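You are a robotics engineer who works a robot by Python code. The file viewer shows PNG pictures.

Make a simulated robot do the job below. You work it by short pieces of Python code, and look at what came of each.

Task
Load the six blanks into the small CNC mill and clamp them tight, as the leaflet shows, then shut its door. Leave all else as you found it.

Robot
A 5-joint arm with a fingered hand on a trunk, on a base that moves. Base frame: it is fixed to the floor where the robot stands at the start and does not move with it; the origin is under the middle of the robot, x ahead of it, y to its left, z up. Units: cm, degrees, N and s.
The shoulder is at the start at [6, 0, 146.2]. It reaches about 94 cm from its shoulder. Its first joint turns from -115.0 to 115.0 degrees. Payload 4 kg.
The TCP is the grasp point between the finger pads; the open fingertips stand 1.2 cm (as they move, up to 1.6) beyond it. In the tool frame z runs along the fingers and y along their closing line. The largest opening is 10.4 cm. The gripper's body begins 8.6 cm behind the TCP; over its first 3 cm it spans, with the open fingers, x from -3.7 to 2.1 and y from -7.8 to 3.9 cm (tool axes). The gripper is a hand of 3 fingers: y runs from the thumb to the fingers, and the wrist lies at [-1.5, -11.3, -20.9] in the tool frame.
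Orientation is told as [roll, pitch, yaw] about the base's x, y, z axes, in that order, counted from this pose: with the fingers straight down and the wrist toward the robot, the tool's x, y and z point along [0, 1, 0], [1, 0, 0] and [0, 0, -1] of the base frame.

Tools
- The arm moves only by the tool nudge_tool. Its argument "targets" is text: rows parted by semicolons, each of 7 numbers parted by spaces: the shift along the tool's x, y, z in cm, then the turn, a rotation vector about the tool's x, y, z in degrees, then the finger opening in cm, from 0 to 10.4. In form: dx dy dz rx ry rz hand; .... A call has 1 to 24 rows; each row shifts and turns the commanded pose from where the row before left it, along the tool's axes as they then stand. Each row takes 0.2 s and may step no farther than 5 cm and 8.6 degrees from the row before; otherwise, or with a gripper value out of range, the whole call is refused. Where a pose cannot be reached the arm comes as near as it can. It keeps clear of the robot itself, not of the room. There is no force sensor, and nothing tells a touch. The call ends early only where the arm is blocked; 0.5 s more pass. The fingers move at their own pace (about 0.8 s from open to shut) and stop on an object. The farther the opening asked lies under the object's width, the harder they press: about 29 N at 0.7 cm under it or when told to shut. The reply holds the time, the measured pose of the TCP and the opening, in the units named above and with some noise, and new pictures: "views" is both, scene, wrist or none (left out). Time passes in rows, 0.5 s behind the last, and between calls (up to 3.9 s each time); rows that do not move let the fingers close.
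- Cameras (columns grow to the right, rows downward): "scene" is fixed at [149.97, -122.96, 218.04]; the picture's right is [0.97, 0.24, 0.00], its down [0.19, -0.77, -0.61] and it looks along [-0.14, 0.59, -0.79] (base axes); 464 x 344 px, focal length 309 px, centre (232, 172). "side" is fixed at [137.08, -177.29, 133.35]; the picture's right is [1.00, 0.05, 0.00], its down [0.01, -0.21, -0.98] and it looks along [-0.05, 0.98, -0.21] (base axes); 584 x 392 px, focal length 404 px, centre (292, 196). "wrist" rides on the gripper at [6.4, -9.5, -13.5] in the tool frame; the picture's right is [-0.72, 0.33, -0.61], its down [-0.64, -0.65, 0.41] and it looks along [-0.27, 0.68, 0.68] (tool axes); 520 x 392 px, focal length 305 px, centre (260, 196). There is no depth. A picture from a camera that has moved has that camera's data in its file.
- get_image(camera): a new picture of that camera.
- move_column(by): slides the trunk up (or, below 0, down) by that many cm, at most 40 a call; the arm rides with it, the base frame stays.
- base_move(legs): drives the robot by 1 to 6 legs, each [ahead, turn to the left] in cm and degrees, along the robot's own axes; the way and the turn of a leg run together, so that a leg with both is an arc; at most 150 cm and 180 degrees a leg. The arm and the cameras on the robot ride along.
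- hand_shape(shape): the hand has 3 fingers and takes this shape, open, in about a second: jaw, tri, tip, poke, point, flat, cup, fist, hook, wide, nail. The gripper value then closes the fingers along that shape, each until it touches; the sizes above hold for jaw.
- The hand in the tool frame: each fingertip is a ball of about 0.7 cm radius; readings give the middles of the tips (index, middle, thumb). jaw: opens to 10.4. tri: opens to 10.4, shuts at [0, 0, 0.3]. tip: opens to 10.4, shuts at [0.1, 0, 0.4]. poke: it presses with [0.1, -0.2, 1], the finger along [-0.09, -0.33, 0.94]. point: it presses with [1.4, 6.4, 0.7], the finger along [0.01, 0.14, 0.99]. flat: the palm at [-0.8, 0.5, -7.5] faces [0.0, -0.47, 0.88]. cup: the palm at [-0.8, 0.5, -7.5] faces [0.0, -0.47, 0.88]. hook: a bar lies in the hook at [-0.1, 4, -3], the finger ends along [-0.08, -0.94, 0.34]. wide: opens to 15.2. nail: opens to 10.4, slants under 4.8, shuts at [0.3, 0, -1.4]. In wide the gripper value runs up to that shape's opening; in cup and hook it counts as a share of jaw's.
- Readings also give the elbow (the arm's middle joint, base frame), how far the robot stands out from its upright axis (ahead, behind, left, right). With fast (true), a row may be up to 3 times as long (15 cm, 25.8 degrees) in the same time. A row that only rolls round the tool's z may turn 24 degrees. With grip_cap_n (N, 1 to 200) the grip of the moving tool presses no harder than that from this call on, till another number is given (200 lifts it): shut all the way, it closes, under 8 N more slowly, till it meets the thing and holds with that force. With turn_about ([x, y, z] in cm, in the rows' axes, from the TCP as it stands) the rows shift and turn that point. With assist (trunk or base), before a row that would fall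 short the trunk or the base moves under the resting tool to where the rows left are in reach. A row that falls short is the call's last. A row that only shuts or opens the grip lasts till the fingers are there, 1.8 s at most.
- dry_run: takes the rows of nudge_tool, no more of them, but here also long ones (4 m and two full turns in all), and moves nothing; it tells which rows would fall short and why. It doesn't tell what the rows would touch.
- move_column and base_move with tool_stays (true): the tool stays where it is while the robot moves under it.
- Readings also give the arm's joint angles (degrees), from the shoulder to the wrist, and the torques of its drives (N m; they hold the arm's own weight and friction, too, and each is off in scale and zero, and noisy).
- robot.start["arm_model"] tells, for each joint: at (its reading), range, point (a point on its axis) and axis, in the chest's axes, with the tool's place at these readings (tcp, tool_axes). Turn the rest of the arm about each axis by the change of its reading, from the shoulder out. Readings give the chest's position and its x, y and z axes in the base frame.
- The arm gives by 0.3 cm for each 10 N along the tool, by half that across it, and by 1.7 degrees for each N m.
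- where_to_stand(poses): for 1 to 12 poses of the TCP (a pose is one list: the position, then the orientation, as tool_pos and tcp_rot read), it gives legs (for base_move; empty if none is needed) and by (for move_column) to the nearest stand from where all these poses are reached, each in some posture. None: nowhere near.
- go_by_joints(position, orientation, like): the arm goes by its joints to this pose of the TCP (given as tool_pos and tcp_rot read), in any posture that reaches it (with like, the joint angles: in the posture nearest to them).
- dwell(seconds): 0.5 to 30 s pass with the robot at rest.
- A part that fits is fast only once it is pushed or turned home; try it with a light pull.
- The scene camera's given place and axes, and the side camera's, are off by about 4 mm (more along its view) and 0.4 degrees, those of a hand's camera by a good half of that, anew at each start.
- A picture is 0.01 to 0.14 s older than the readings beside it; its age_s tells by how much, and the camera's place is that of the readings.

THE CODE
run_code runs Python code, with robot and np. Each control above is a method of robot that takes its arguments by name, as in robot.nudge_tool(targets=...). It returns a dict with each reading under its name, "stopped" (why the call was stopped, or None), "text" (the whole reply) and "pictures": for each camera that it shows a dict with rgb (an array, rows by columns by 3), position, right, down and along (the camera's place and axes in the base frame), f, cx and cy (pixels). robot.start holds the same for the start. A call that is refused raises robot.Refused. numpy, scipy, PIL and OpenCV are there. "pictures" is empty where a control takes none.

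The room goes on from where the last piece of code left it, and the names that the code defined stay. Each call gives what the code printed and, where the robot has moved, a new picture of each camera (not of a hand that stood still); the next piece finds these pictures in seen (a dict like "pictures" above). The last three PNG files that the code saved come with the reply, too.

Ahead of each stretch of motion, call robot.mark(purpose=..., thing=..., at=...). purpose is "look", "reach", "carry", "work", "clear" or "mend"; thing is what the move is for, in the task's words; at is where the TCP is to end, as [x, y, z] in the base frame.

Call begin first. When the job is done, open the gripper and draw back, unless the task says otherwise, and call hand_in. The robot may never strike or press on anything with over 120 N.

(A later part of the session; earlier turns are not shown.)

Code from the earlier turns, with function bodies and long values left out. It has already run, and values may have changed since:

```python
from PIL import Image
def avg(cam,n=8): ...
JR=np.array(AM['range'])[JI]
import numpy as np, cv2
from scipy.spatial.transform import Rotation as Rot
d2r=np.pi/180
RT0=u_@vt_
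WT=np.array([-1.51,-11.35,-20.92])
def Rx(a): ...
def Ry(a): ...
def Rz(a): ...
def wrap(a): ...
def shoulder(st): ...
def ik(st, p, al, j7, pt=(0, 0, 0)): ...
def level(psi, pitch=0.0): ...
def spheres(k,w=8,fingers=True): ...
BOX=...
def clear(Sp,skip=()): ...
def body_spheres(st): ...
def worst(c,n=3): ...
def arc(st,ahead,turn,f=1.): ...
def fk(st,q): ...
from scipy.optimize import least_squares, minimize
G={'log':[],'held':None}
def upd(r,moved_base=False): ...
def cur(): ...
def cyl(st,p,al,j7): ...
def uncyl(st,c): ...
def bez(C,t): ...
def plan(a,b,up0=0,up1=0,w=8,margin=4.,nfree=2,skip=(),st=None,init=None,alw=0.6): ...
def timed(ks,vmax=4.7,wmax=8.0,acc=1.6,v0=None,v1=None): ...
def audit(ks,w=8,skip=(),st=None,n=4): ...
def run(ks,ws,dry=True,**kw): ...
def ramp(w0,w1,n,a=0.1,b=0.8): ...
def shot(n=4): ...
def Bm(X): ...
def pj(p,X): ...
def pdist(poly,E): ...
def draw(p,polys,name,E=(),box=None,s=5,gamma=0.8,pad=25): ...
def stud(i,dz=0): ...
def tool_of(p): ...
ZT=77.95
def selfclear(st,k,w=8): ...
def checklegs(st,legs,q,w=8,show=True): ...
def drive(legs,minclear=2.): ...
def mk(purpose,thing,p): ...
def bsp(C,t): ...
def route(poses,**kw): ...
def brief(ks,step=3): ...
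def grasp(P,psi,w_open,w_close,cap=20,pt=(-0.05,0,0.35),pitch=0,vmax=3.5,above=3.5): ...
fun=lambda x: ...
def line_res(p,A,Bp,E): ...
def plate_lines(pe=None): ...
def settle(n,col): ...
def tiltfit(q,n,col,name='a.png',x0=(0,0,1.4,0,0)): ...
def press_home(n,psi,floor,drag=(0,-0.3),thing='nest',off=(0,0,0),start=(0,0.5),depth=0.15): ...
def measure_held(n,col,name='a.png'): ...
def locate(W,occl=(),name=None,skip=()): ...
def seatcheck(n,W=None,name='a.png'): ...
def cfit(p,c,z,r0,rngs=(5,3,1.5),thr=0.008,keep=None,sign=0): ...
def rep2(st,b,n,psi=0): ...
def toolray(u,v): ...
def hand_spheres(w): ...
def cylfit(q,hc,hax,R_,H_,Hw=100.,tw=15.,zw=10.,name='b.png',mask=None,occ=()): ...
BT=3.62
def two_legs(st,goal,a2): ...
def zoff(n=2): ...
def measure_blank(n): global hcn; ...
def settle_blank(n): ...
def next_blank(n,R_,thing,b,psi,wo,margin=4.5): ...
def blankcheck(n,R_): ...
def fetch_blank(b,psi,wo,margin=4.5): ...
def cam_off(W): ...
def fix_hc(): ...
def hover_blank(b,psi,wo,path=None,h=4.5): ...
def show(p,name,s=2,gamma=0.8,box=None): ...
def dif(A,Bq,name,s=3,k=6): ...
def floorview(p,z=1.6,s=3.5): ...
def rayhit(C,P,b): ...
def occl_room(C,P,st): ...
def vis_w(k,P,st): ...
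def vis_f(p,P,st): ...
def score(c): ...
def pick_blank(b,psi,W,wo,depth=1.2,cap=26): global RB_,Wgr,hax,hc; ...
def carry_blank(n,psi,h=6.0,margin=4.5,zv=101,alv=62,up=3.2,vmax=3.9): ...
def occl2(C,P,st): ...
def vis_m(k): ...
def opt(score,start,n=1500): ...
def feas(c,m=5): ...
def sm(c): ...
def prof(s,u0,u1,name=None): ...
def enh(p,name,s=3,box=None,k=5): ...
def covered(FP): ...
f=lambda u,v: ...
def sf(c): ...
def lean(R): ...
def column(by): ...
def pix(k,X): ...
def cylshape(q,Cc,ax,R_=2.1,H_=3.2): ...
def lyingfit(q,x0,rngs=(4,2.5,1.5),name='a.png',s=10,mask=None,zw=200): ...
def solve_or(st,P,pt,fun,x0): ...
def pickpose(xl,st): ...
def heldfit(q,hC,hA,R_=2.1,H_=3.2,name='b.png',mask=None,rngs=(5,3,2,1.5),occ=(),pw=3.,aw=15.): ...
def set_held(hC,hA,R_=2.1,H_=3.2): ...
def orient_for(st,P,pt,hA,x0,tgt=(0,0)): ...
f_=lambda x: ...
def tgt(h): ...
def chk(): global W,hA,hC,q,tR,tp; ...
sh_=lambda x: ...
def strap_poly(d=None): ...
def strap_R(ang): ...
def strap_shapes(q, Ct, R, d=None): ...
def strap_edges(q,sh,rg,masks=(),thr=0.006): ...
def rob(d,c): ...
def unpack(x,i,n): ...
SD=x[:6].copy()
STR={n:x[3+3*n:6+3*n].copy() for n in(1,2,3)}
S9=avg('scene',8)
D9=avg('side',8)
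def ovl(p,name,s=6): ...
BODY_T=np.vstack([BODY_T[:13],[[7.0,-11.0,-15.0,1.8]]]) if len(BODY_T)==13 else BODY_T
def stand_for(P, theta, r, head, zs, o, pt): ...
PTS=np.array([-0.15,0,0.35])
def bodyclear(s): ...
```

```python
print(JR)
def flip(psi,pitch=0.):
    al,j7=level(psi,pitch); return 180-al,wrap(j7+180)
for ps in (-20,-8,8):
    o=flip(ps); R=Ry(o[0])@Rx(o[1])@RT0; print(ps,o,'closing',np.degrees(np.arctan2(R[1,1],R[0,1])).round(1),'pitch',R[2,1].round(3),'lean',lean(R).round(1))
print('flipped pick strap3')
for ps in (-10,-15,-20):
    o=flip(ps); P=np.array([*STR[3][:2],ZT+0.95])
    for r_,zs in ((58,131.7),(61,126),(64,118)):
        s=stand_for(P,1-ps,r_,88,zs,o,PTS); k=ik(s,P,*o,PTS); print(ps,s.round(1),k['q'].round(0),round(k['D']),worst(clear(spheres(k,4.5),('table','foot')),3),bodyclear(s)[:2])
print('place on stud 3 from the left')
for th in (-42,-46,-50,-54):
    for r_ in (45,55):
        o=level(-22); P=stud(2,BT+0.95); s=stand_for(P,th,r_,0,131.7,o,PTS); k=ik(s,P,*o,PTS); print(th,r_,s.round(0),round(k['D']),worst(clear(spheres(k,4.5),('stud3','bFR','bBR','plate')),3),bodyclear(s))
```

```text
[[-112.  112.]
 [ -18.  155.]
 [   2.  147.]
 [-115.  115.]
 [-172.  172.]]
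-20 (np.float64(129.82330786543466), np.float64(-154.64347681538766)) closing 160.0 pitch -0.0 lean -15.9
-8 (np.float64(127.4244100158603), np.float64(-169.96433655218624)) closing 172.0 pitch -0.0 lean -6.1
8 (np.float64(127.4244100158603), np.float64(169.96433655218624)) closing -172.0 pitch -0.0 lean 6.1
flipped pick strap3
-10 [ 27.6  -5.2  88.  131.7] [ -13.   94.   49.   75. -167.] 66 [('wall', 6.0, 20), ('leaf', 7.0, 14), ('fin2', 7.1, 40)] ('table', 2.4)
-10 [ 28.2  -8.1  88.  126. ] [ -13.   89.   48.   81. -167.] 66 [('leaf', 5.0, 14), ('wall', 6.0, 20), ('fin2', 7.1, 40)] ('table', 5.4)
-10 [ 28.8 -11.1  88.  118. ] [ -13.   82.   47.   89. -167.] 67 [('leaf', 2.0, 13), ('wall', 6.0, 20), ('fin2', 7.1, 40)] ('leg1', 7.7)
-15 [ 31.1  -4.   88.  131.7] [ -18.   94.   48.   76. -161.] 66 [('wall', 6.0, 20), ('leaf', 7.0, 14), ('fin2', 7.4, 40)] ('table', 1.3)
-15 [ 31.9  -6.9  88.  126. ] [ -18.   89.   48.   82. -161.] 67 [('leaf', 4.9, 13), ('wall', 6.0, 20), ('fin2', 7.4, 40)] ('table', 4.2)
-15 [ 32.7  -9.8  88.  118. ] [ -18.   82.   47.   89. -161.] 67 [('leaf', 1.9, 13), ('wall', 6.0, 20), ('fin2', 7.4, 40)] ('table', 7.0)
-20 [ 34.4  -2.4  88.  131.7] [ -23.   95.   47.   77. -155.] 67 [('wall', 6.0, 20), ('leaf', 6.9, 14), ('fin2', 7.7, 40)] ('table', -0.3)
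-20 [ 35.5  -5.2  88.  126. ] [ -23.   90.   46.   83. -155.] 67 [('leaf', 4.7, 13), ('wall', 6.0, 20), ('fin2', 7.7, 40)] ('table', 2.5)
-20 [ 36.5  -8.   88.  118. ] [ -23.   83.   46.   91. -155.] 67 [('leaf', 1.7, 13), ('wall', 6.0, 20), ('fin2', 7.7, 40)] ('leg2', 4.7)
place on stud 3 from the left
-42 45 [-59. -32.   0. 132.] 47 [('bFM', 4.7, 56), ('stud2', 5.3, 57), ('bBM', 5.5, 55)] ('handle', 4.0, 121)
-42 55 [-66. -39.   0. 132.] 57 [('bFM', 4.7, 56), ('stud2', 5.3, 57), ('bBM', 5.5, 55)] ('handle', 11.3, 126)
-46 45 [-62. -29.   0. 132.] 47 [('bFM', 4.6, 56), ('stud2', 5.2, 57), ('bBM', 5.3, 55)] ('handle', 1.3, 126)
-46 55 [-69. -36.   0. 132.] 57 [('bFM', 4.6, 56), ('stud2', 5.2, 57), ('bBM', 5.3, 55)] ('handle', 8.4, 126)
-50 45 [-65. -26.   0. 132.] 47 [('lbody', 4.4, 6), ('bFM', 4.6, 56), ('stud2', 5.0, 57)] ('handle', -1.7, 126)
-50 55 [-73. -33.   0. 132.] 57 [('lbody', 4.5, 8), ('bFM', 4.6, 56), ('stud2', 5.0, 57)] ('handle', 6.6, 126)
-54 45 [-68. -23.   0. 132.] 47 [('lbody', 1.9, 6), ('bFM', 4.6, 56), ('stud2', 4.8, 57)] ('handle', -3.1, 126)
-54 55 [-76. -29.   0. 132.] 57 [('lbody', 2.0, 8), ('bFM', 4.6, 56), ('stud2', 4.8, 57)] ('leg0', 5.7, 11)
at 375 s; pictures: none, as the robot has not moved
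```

```python
PS1=6; o=level(PS1); P=np.array([*STR[1][:2],ZT+0.9]); s0=G['st'].copy()
def one_arc_stand(s0,P,theta,r_,o,pt):
    f=lambda x:shoulder(arc(s0,*x))[:2]-shoulder(stand_for(P,theta,r_,0,s0[3],o,pt))[:2]
    d=shoulder(stand_for(P,theta,r_,0,s0[3],o,pt))[:2]-shoulder(s0)[:2]; a0=np.linalg.norm(d)*np.sign(d@[np.cos(s0[2]*d2r),np.sin(s0[2]*d2r)])
    return least_squares(f,[a0,0]).x.tolist()
leg=one_arc_stand(s0,P,STR[1][2]-PS1,53,o,PTS); s1=arc(s0,*leg); k=ik(s1,P,*o,PTS); print(leg,s1,k['q'],k['D'],worst(clear(spheres(k,10.4),('table',)),3))
def travel(st,j1,r_=37,z=104,al=56,j7=-7.5):
    k=uncyl(st,np.array([st[2]-j1,r_,z,al,j7])); return k
for j1 in (-60,-50,-40,-30):
    kt=travel(s0,j1); print(j1,kt['q'].round(0),selfclear(s0,kt,10.4)); checklegs(s0,[leg],kt['q'],10.4)
```

```text
[66.85843508155334, 28.099716855208946] [ 37.38 -27.86  41.2  131.68] [-75.45  85.83  68.18 -11.25  -7.52] 61.66285445505069 [('leaf', 2.7, 28), ('rwall2', 5.6, 40), ('foot', 6.0, 55)]
-60 [-58.  27. 146. -27.  -8.] 2.1813591541240056
legs [[66.9, 28.1]] end [ 37.38 -27.86  41.2  131.68] shoulder [ 41.9  -23.91 131.68] body (12.5, 'floor', [-22.0, -58.0, 13.0, 132.0]) arm (8.7, 'rwall', 40, [-6.0, -53.0, 20.0, 132.0])
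-50 [-48.  27. 146. -27.  -8.] 3.3594900609683895
legs [[66.9, 28.1]] end [ 37.38 -27.86  41.2  131.68] shoulder [ 41.9  -23.91 131.68] body (12.5, 'floor', [-22.0, -58.0, 13.0, 132.0]) arm (12.7, 'leaf', 45, [37.0, -28.0, 41.0, 132.0])
-40 [-38.  27. 146. -27.  -8.] 4.468960552706091
legs [[66.9, 28.1]] end [ 37.38 -27.86  41.2  131.68] shoulder [ 41.9  -23.91 131.68] body (12.5, 'floor', [-22.0, -58.0, 13.0, 132.0]) arm (13.1, 'leaf', 35, [37.0, -28.0, 41.0, 132.0])
-30 [-28.  27. 146. -27.  -8.] 6.411098894596091
legs [[66.9, 28.1]] end [ 37.38 -27.86  41.2  131.68] shoulder [ 41.9  -23.91 131.68] body (12.5, 'floor', [-22.0, -58.0, 13.0, 132.0]) arm (14.4, 'fin1', 35, [37.0, -28.0, 41.0, 132.0])
at 375 s; pictures: none, as the robot has not moved
```

```python
def go(b,w,up0=0,up1=0,margin=4.5,nfree=1,need=1.5,wr=(0.2,0.9),skip=(),via=None,**kw):
    wm=max(w,G['w'])
    path=plan(cur(),b,up0=up0,up1=up1,w=wm,margin=margin,nfree=nfree,skip=skip) if via is None else route([cur()]+via+[b],up0=up0,up1=up1,w=wm,margin=margin,skip=skip)
    ks=timed(path,**kw); m=audit(ks,wm,skip=skip)
    if m<need or not all(k['ok'] for k in ks): brief(ks,2); raise RuntimeError('too close')
    return run(ks,ramp(G['w'],w,len(ks),*wr))
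def pose_of(k): return (k['p'],k['al'],k['j7'])
kt=travel(G['st'],-59,39,102)
mk('reach','strap',P)
go(pose_of(kt),10.4,up0=3,wr=(0.3,1.0))
drive([leg],minclear=6)
k=ik(G['st'],P+[0,0,6],*o,PTS)
go(pose_of(k),10.4,up1=5,margin=4,need=1.5)
W=shot(6); show(W,'a.png',2.5,0.7)
```

```text
rows 11 ok True lim 5.6 Dmax 48.8 self 3.2 [('rwall', (4.4, 5, 50)), ('stud3', (5.0, 1, 45)), ('stud2', (5.3, 0, 45)), ('bFR', (6.7, 2, 45))]
t 378.0 stopped None tcp [ -3.66 -19.93 102.05] meas-cmd [ 0.02 -0.34  0.05] rot err [ 0.33  0.02 -0.17] w 9.9 q [-57.3  31.9 142.2 -28.3  -7.4] al 55.8 th -19.6 tq [  1.06 -13.6   -2.89  -0.6   -0.08] st [-21.51 -58.07  13.1  131.66]
legs [[66.9, 28.1]] end [ 37.39 -27.86  41.2  131.66] shoulder [ 41.9  -23.91 131.66] body (12.5, 'floor', [-22.0, -58.0, 13.0, 132.0]) arm (8.2, 'rwall', 40, [-8.0, -54.0, 19.0, 132.0])
t 381.9 stopped None tcp [ 34.68  14.36 102.09] meas-cmd [0. 0. 0.] rot err [0. 0. 0.] w 9.9 q [-57.3  31.8 142.2 -28.2  -7.4] al 55.8 th 8.9 tq [  0.62 -13.58  -2.85  -0.73   0.01] st [ 37.3  -27.7   41.6  131.62]
rows 11 ok True lim 5.7 Dmax 58.6 self 3.2 [('leaf', (3.9, 4, 45)), ('rwall2', (5.6, 10, 40)), ('table', (6.1, 10, 35)), ('rwall', (6.1, 10, 40))]
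t 384.6 stopped None tcp [12.11 33.12 85.18] meas-cmd [-0.02  0.02 -0.01] rot err [-0.08 -0.24  0.16] w 9.9 q [-75.   75.8  78.1 -11.   -7.8] al 52.9 th 26.7 tq [  0.83 -22.49  -5.11  -0.83  -0.01] st [ 37.29 -27.71  41.65 131.62]
at 385 s; pictures: scene, wrist, side, a.png
```

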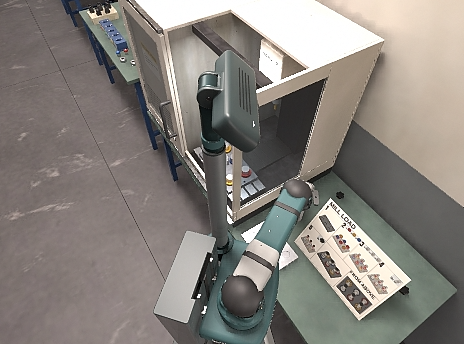

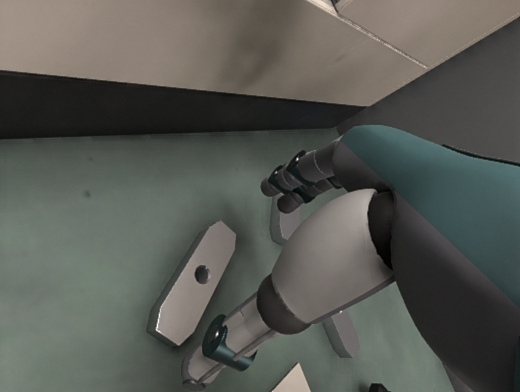

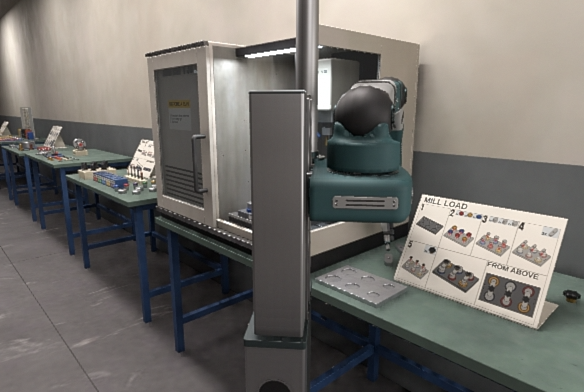

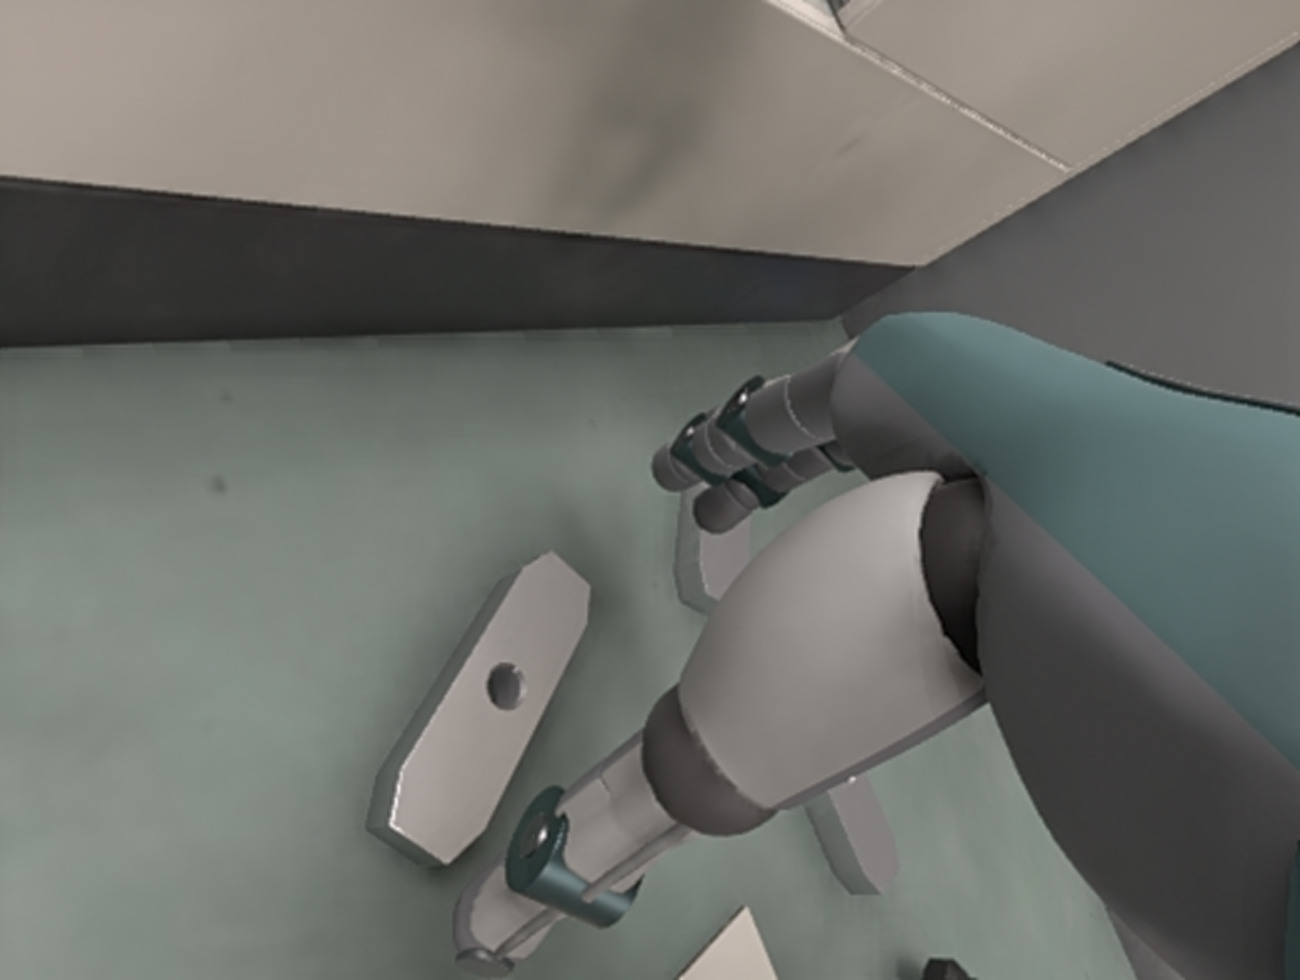

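```python
print(G['r']['fingertips'])
HANDWIDE=np.array([[257,182],[268,165],[295,148],[340,132],[360,120],[520,150],[520,392],[440,392],[385,290],[310,328],[258,350],[250,375],[222,375],[205,392],[178,392],[180,358],[200,338],[215,312],[255,292],[256,275],[272,268],[290,222],[275,208],[258,198]],np.float32)
def strapfit(q,x0,ztop,rngs=(7,4,2.5,1.5),masks=None,name='b.png',zw=20.,s=5,hole=True):
    x=np.array([*x0,ztop],float); masks=[HANDWIDE] if masks is None else masks
    sh=lambda x:strap_shapes(q,np.array([x[0],x[1],x[3]]),strap_R(x[2]))
    for rg in rngs:
        Es=strap_edges(q,sh(x),rg,masks)
        if not hole or rg>3: Es[2]=Es[2][:0]
        dd=lambda x:np.concatenate([pdist(a,e) for a,e in zip(sh(x),Es) if len(e)])
        x=least_squares(lambda x:np.r_[rob(dd(x),max(.4,rg/5)),(x[3]-ztop)*zw],x,x_scale=[1,1,10,1]).x
    d=dd(x); print('strap',x,[len(e) for e in Es],int((abs(d)<.8).sum()),'rms %.2f'%np.sqrt((d[abs(d)<.8]**2).mean()))
    if name: draw(q,sh(x),name,np.vstack(Es),s=s,pad=15)
    return x
q,off=cam_off(W); xs=strapfit(q,STR[1],ZT+SD[4]); strapfit(q,xs[:3],ZT+SD[4],zw=1,name=None); print(off)
```

```text
[[0.6, 5.9, 0.44], [-1.21, 5.92, 0.41], [0.04, -5.95, 0.19]]
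strap [12.38 33.55 32.58 79.36] [104, 204, 22] 324 rms 0.18
strap [12.39 33.56 32.58 79.35] [104, 204, 23] 324 rms 0.18
[-0.03 -0.02  0.01]
at 385 s; pictures: b.png
```

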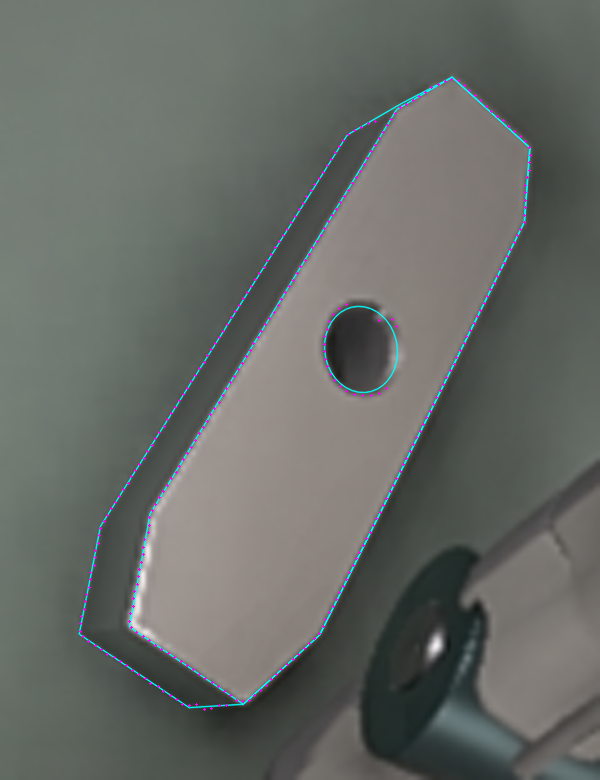

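```python
def strap_held(hT,hR):
    P=[hT+hR@np.array([a,b,-0.71]) for a in np.linspace(-3.9,3.9,7) for b in(-0.7,0.7)]; G['held']=np.c_[np.array(P),np.full(14,0.75)]
def heldstrap(q,hT,hR,masks=None,name='b.png',rngs=(5,3,2,1.5),occ=(),pw=2.,aw=0.15):
    tp,tR=tool_of(q); masks=([HANDWIDE] if masks is None else list(masks))+list(occ); x=np.zeros(6)
    par=lambda x:(hT+x[:3],hR@Rot.from_rotvec(x[3:]*d2r).as_matrix())
    sh=lambda x:strap_shapes(q,tp+tR@par(x)[0],tR@par(x)[1])
    for rg in rngs:
        Es=strap_edges(q,sh(x),rg,masks)
        if rg>3: Es[2]=Es[2][:0]
        dd=lambda x:np.concatenate([pdist(a,e) for a,e in zip(sh(x),Es) if len(e)])
        x=least_squares(lambda x:np.r_[rob(dd(x),max(.4,rg/5)),x[:3]*pw,x[3:]*aw],x,x_scale=[1,1,1,10,10,10]).x
    d=dd(x); T,R=par(x); Rw=tR@R
    print('held strap',T,'change',x.round(2),'yaw %.1f'%(wrap(2*(np.degrees(np.arctan2(Rw[1,0],Rw[0,0]))-90))/2),'up',Rw[:,2],[len(e) for e in Es],int((abs(d)<.8).sum()),'rms %.2f'%np.sqrt((d[abs(d)<.8]**2).mean()))
    if name: draw(q,sh(x),name,np.vstack(Es),s=5,pad=25)
    return T,R
PTL=np.array([-0.25,0,0.32]); PITCH=-1.0
grasp(np.array([xs[0],xs[1],ZT+0.84])-off,PS1,10.4,7.6,cap=22,pt=PTL,pitch=PITCH,above=3)
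print(G['r']['fingertips']); W=shot(6)
hT=(np.array([xs[0],xs[1],ZT+SD[4]])-G['cp']-off)@G['cR']; hR=G['cR'].T@strap_R(xs[2]); print(hT)
hT,hR=heldstrap(W,hT,hR); strap_held(hT,hR)
```

```text
rows 5 ok True lim 37.1 Dmax 61.5 self 7.9 [('leaf', (2.5, 4, 28)), ('rwall2', (5.7, 0, 40)), ('foot', (5.9, 3, 55)), ('rwall', (6.1, 0, 40))]
t 386.9 stopped None tcp [12.22 33.63 79.04] meas-cmd [ 0.03  0.2  -0.04] rot err [-0.11 -0.01 -0.25] w 9.02 q [-74.7  86.   68.6 -12.7  -7.5] al 51.9 th 26.4 tq [  0.42 -21.72  -5.43  -0.89  -0.03] st [ 37.29 -27.71  41.67 131.64]
[[0.76, 5.22, 0.39], [-1.18, 4.78, 0.34], [0.03, -5.11, 0.38]]
[-0.3   0.01 -0.26]
held strap [-0.18  0.08 -0.21] change [ 0.12  0.07  0.05  0.73 -0.39  2.21] yaw 34.6 up [0.01 0.   1.  ] [103, 119, 22] 234 rms 0.19
at 387 s; pictures: scene, wrist, side, b.png
```

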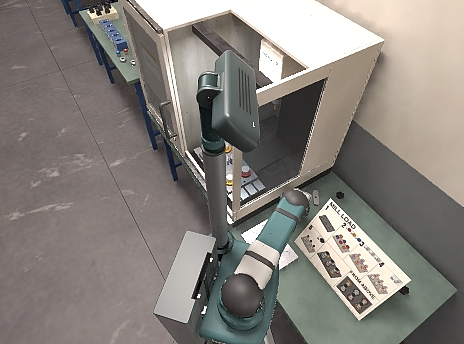

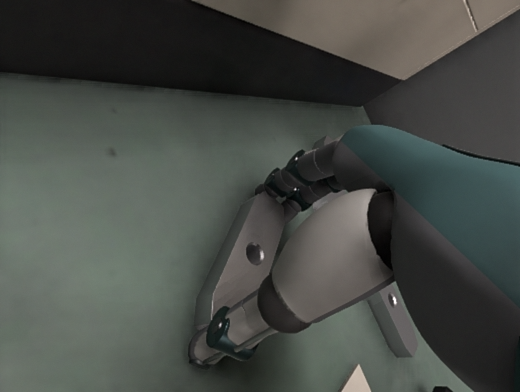

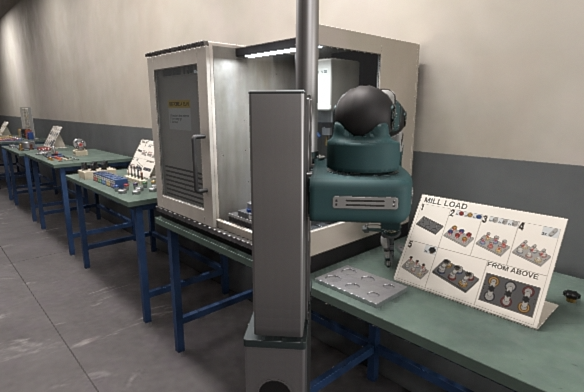

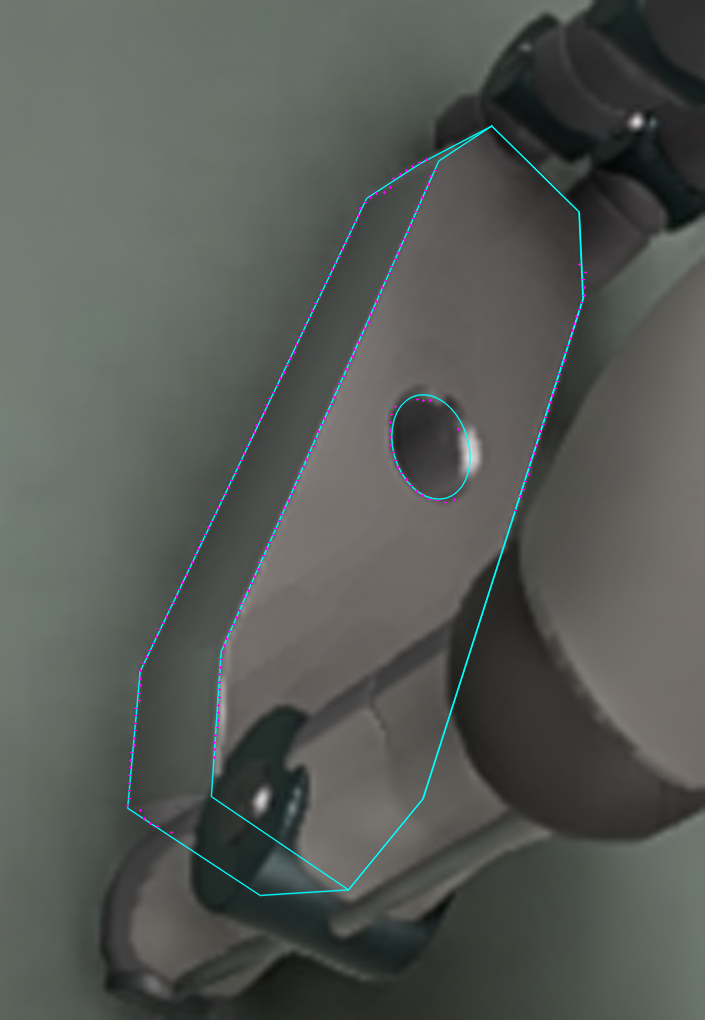

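```python
mk('carry','strap',stud(0,BT+1))
kt=travel(G['st'],-59,39,102,al=55)
go(pose_of(kt),G['w'],up0=10,margin=4,need=-0.2,vmax=3.9,wmax=6,v0=0.5,acc=0.8)
print(G['r']['fingertips']); W=shot(6); hT,hR=heldstrap(W,hT,hR); strap_held(hT,hR)
def strap_orient(st,P,x0): return solve_or(st,P,hT,lambda R:(R@hR[:,2])[:2],x0)
def strap_yaw(R): Rw=R@hR; return wrap(2*(np.degrees(np.arctan2(Rw[1,0],Rw[0,0]))-90))/2
o=strap_orient(G['st'],stud(0,5),level(PS1)); R_=Rz(90)@Ry(o[0])@Rx(o[1])@RT0; print(o,'yaw at theta 0',strap_yaw(R_))
```

```text
rows 16 ok True lim 5.0 Dmax 61.3 self 2.8 [('table', (0.3, 0, 65)), ('leaf', (2.6, 0, 28)), ('foot', (6.2, 0, 65)), ('rwall2', (6.3, 0, 40))]
t 390.5 stopped None tcp [ 34.54  14.52 102.09] meas-cmd [-0.02 -0.09  0.09] rot err [ 0.22  0.06 -0.03] w 8.91 q [-57.5  32.3 142.3 -29.9  -7.6] al 54.7 th 9.2 tq [  0.57 -14.09  -2.96  -1.04   0.  ] st [ 37.3  -27.71  41.68 131.65]
[[0.76, 5.22, 0.39], [-1.14, 4.81, 0.41], [0.01, -5.04, 0.42]]
held strap [-0.18  0.17 -0.18] change [-0.    0.09  0.03  5.41 -1.8   1.86] yaw 19.3 up [0.1  0.05 0.99] [98, 115, 19] 224 rms 0.27
[ 52.5  -18.07] yaw at theta 0 18.551388040829863
at 391 s; pictures: scene, wrist, side, b.png
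```

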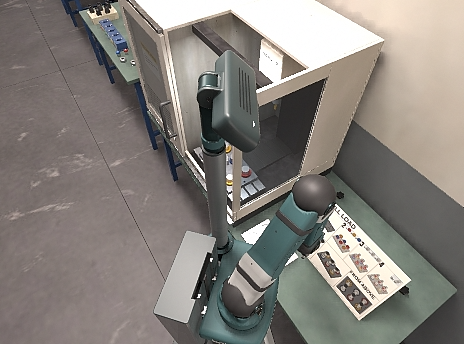

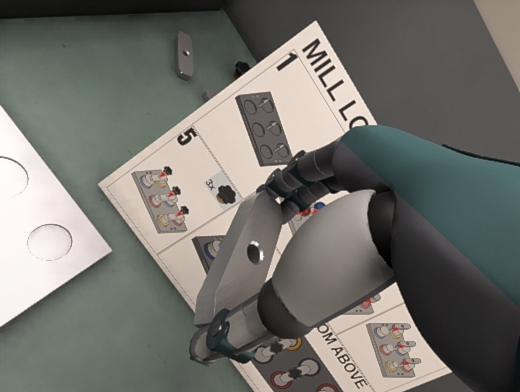

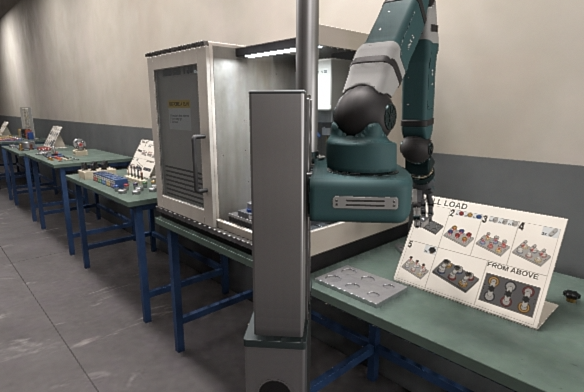

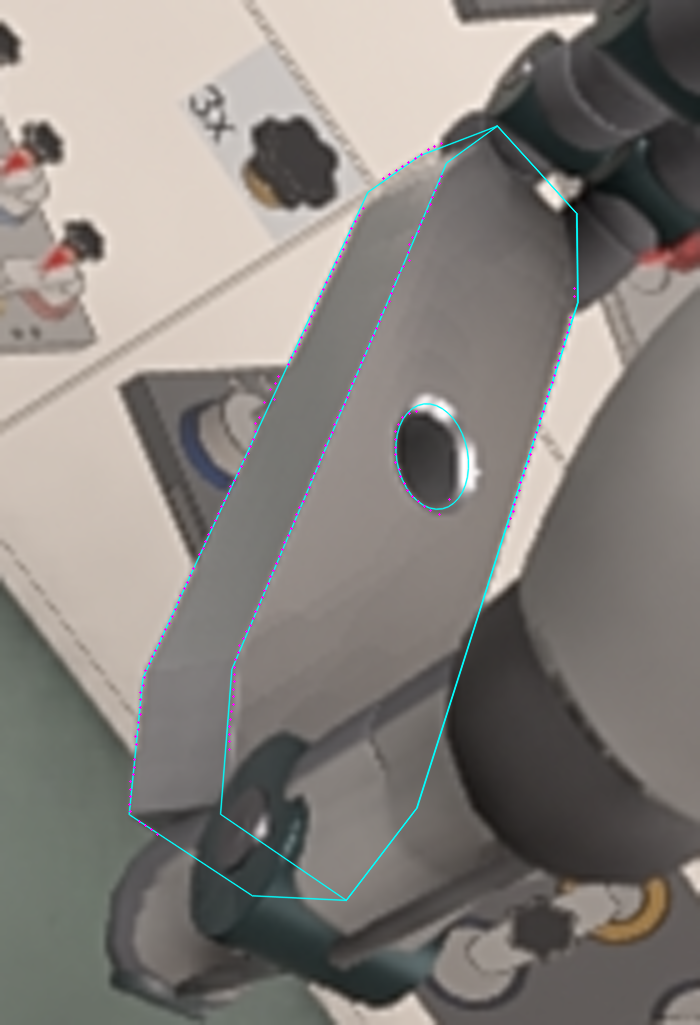

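```python
r=robot.dwell(seconds=1.0); upd(r); print(r['fingertips'],r['width'])
W=shot(8); hT2,hR2=heldstrap(W,hT,hR)
for nm,T,R in(('before',hT,hR),('after',hT2,hR2)): print(nm,T+R@[-4.62,0,0],T+R@[4.62,0,0])
a=np.asarray(G['shots'][-2]['rgb'],np.float32); b_=np.asarray(W['rgb'],np.float32); Image.fromarray(cv2.resize(np.clip(128+(a-b_)*4,0,255).astype(np.uint8)[170:380,170:320],None,fx=4,fy=4)).save('a.png')
```

```text
[[0.72, 5.06, 0.44], [-1.07, 4.73, 0.47], [0.01, -5.04, 0.42]] 9.01
held strap [-0.17  0.15 -0.13] change [ 0.01 -0.02  0.05  0.15 -1.34  0.38] yaw 19.6 up [0.11 0.03 0.99] [102, 113, 21] 220 rms 0.26
before [-0.5  -4.44 -0.04] [ 0.14  4.78 -0.31]
after [-0.5  -4.45  0.12] [ 0.16  4.75 -0.37]
at 392 s; pictures: scene, wrist, side, b.png, a.png
```

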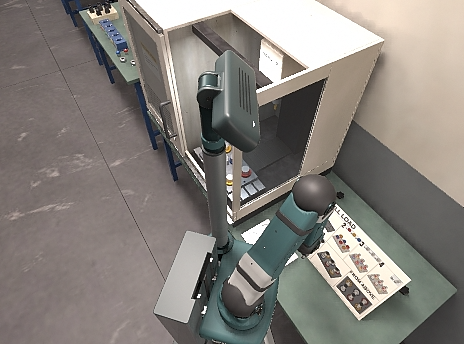

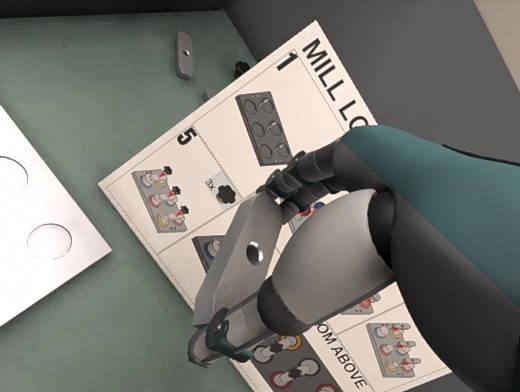

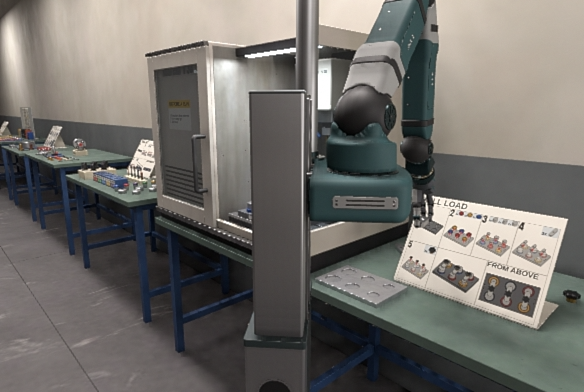

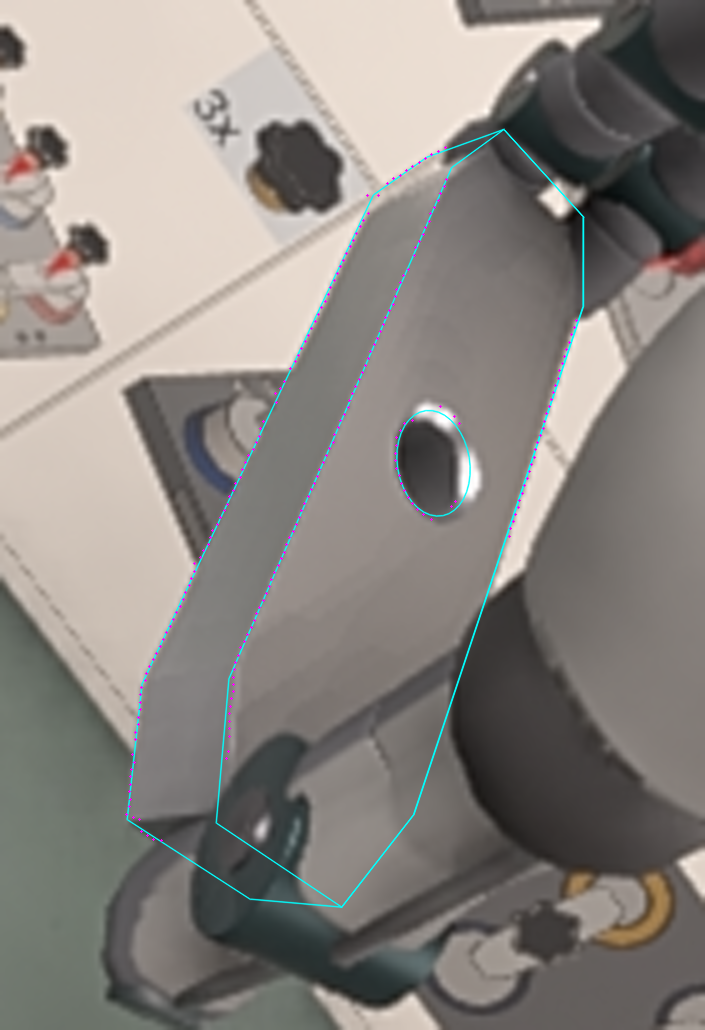

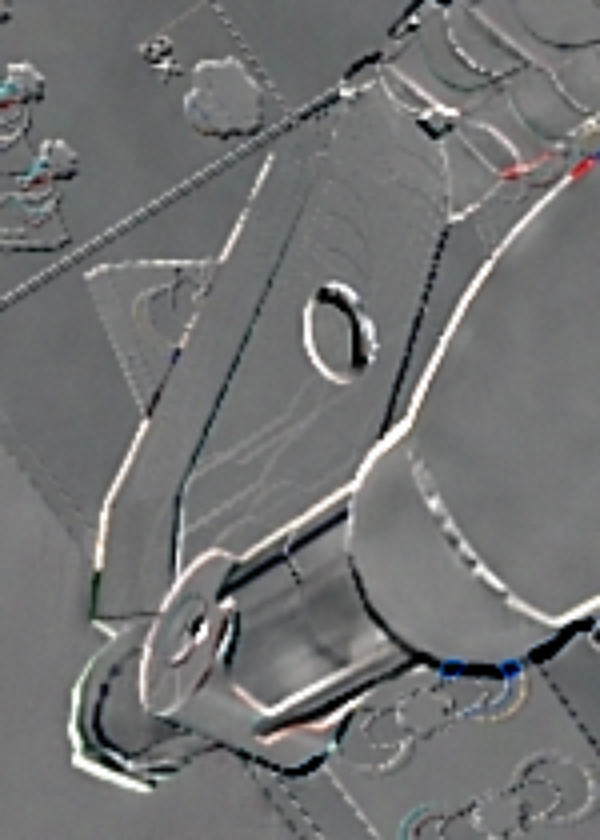

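```python
hT,hR=hT2,hR2; strap_held(hT,hR); st=G['st']
c0=cyl(st,*cur()); oo=strap_orient(st,[46,11,80],level(PS1)); print(oo)
c1=np.array([81.,35,ZT+1.55,oo[0],oo[1]]); k1=uncyl(st,c1); print(k1['p'],k1['q'],k1['p']+k1['R']@hT,k1['p']+k1['R']@[0,5.9,.4])
path=[uncyl(st,x) for x in bez(np.array([c0,c1+[0,0,9,0,0],c1]),np.linspace(0,1,120))]
ks=timed(path,vmax=8,wmax=14,acc=4,v0=4.5,v1=1.2); m=audit(ks,9,skip=('table',)); brief(ks,1)
if m>2 and all(k['ok'] for k in ks):
    mk('mend','set the slipping strap down',k1['p']); run(ks,G['w'],dry=False,fast=True)
    print(G['r']['fingertips']); W=shot(4); hT2,hR2=heldstrap(W,hT,hR); print(hT2+hR2@[-4.62,0,0],hT2+hR2@[4.62,0,0]); show(W,'a.png',2.5,0.7)
```

```text
[ 53.71 -19.04]
[47.26 10.85 79.5 ] [-38.87  78.05 123.92 -58.26 -19.04] [47.38 11.03 79.65] [46.75 16.71 78.88]
rows 6 ok True lim 5.0 Dmax 39.2 self 1.8 [('leaf', (3.4, 5, 45)), ('foot', (4.2, 5, 45)), ('fin2', (10.0, 0, 35)), ('fin1', (10.2, 5, 50))]
[[37, 14, 99, 55, -54], [41, 13, 94, 54, -48], [45, 12, 89, 54, -43], [47, 11, 84, 54, -40], [47, 11, 80, 54, -39], [47, 11, 80, 54, -39]]
t 393.2 stopped None tcp [47.37 10.84 79.56] meas-cmd [ 0.12 -0.01  0.06] rot err [-0.09 -0.17 -0.15] w 9.04 q [-38.6  78.1 123.9 -58.2 -19.4] al 53.8 th -9.7 tq [  0.83 -17.68   1.34  -1.    -0.06] st [ 37.3  -27.7   41.68 131.66]
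[[0.59, 5.12, 0.4], [-1.07, 4.73, 0.47], [0.01, -5.04, 0.42]]
held strap [-0.16  0.06 -0.18] change [ 0.01 -0.09 -0.06 -0.15  3.87 -2.26] yaw 7.8 up [-0.02  0.07  1.  ] [98, 119, 22] 225 rms 0.21
[-0.37 -4.55 -0.28] [ 0.05  4.67 -0.09]
at 393 s; pictures: scene, wrist, side, b.png, a.png
```

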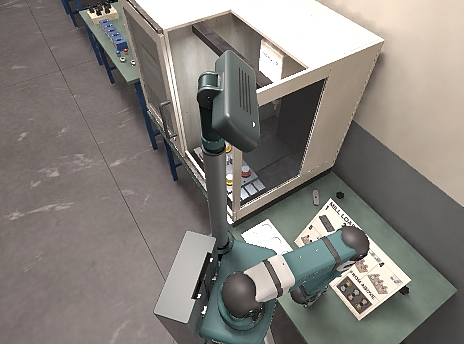

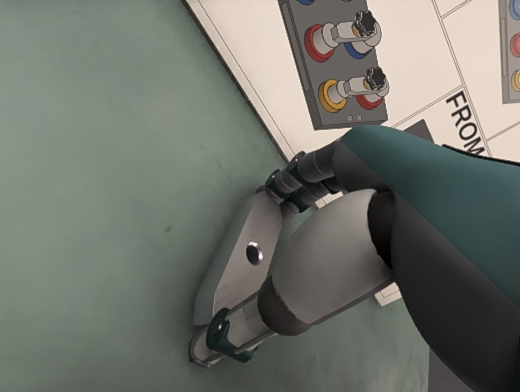

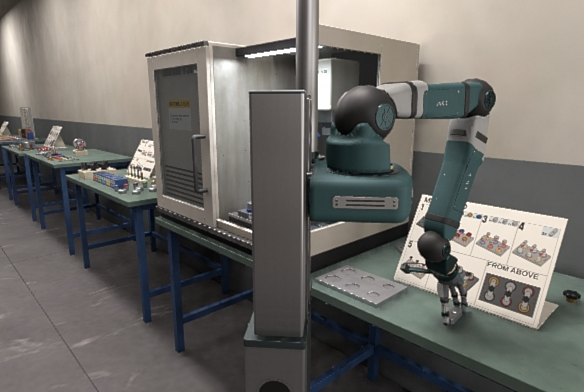

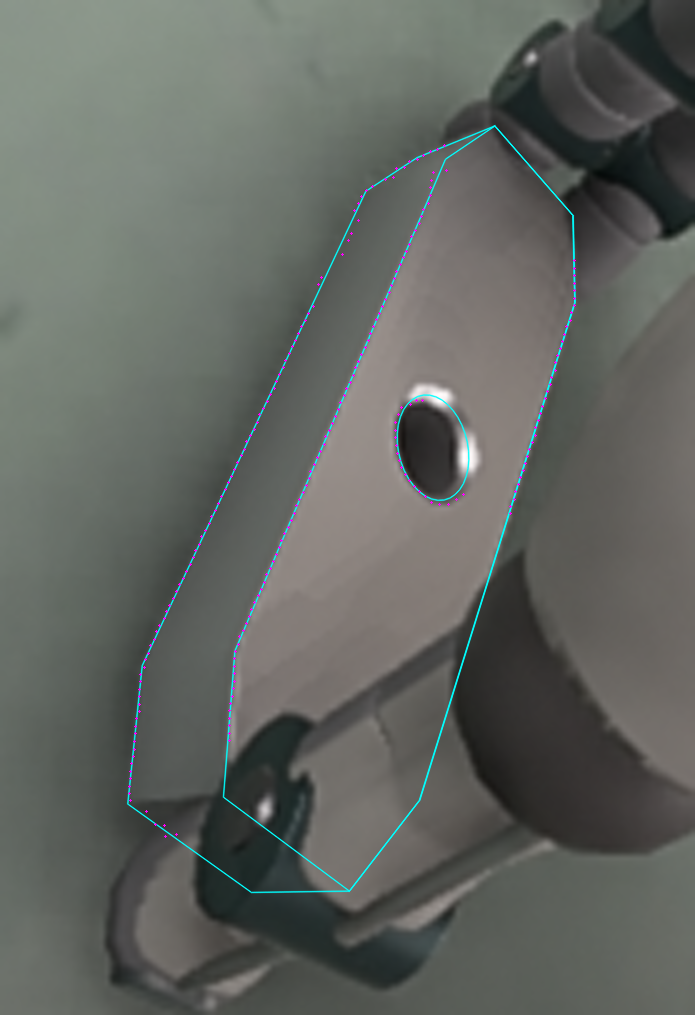

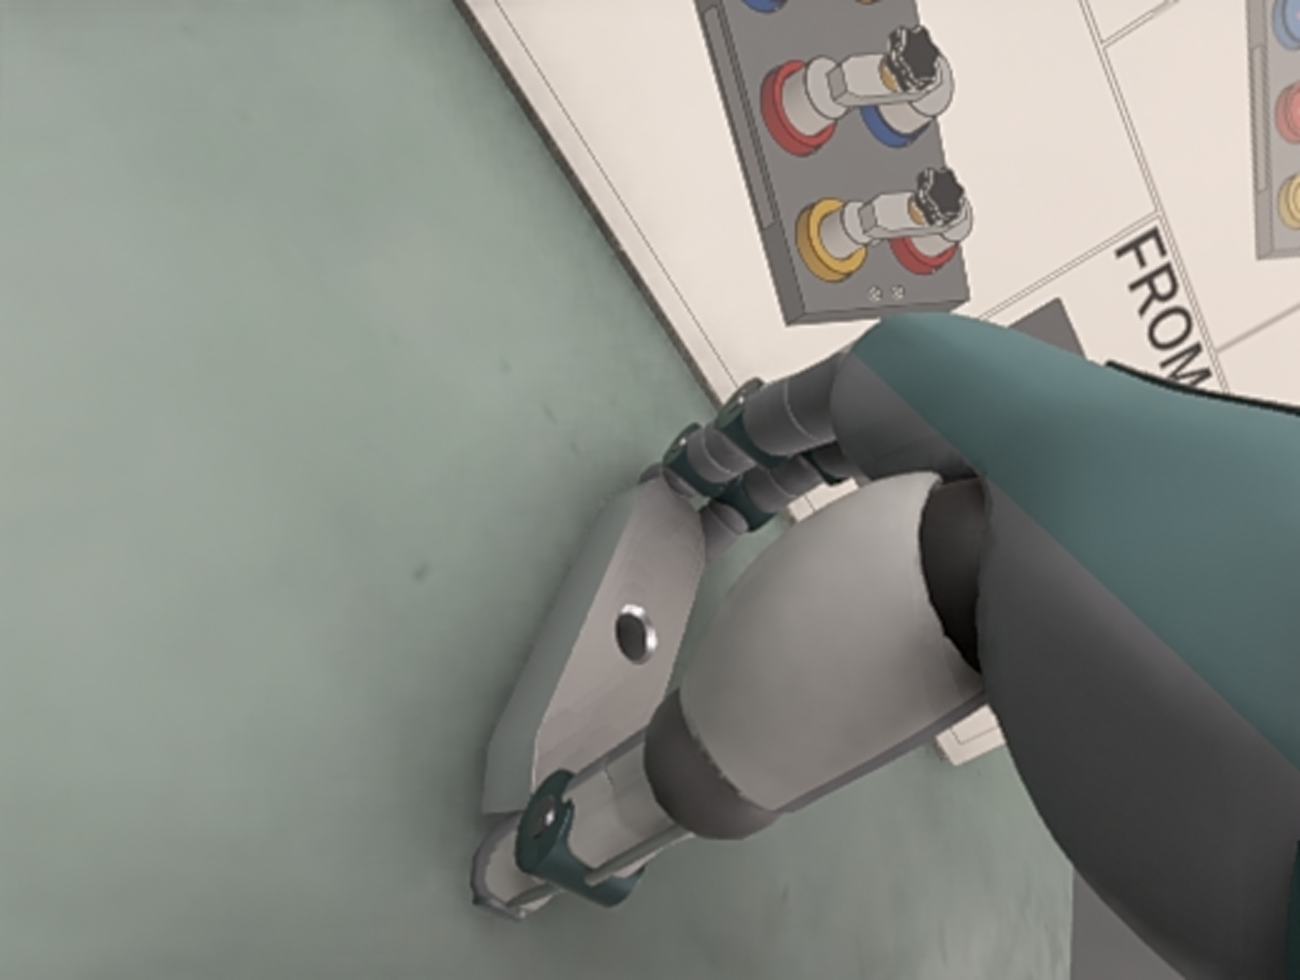

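```python
ss=G['shots'][-4:]; print([s['t'] for s in ss])
def tile(s,box,sc,g=0.6):
    a=np.asarray(s['rgb'],np.float32)[box[1]:box[3],box[0]:box[2]]; a=255*(a/a.max())**g
    im=np.clip(cv2.resize(a,None,fx=sc,fy=sc,interpolation=cv2.INTER_CUBIC),0,255).astype(np.uint8).copy()
    for x in range(0,im.shape[1],sc*10):
        for y in range(0,im.shape[0],sc*10): cv2.circle(im,(x,y),1,(0,255,255),-1)
    return im
T=[tile(s,(180,285,260,372),8) for s in ss]; Image.fromarray(np.vstack([np.hstack(T[:2]),np.hstack(T[2:])])).save('a.png')
T=[tile(s,(228,170,308,272),7) for s in ss]; Image.fromarray(np.vstack([np.hstack(T[:2]),np.hstack(T[2:])])).save('b.png')
```

```text
[386.9, 390.5, 391.5, 393.2]
at 393 s; pictures: a.png, b.png
```

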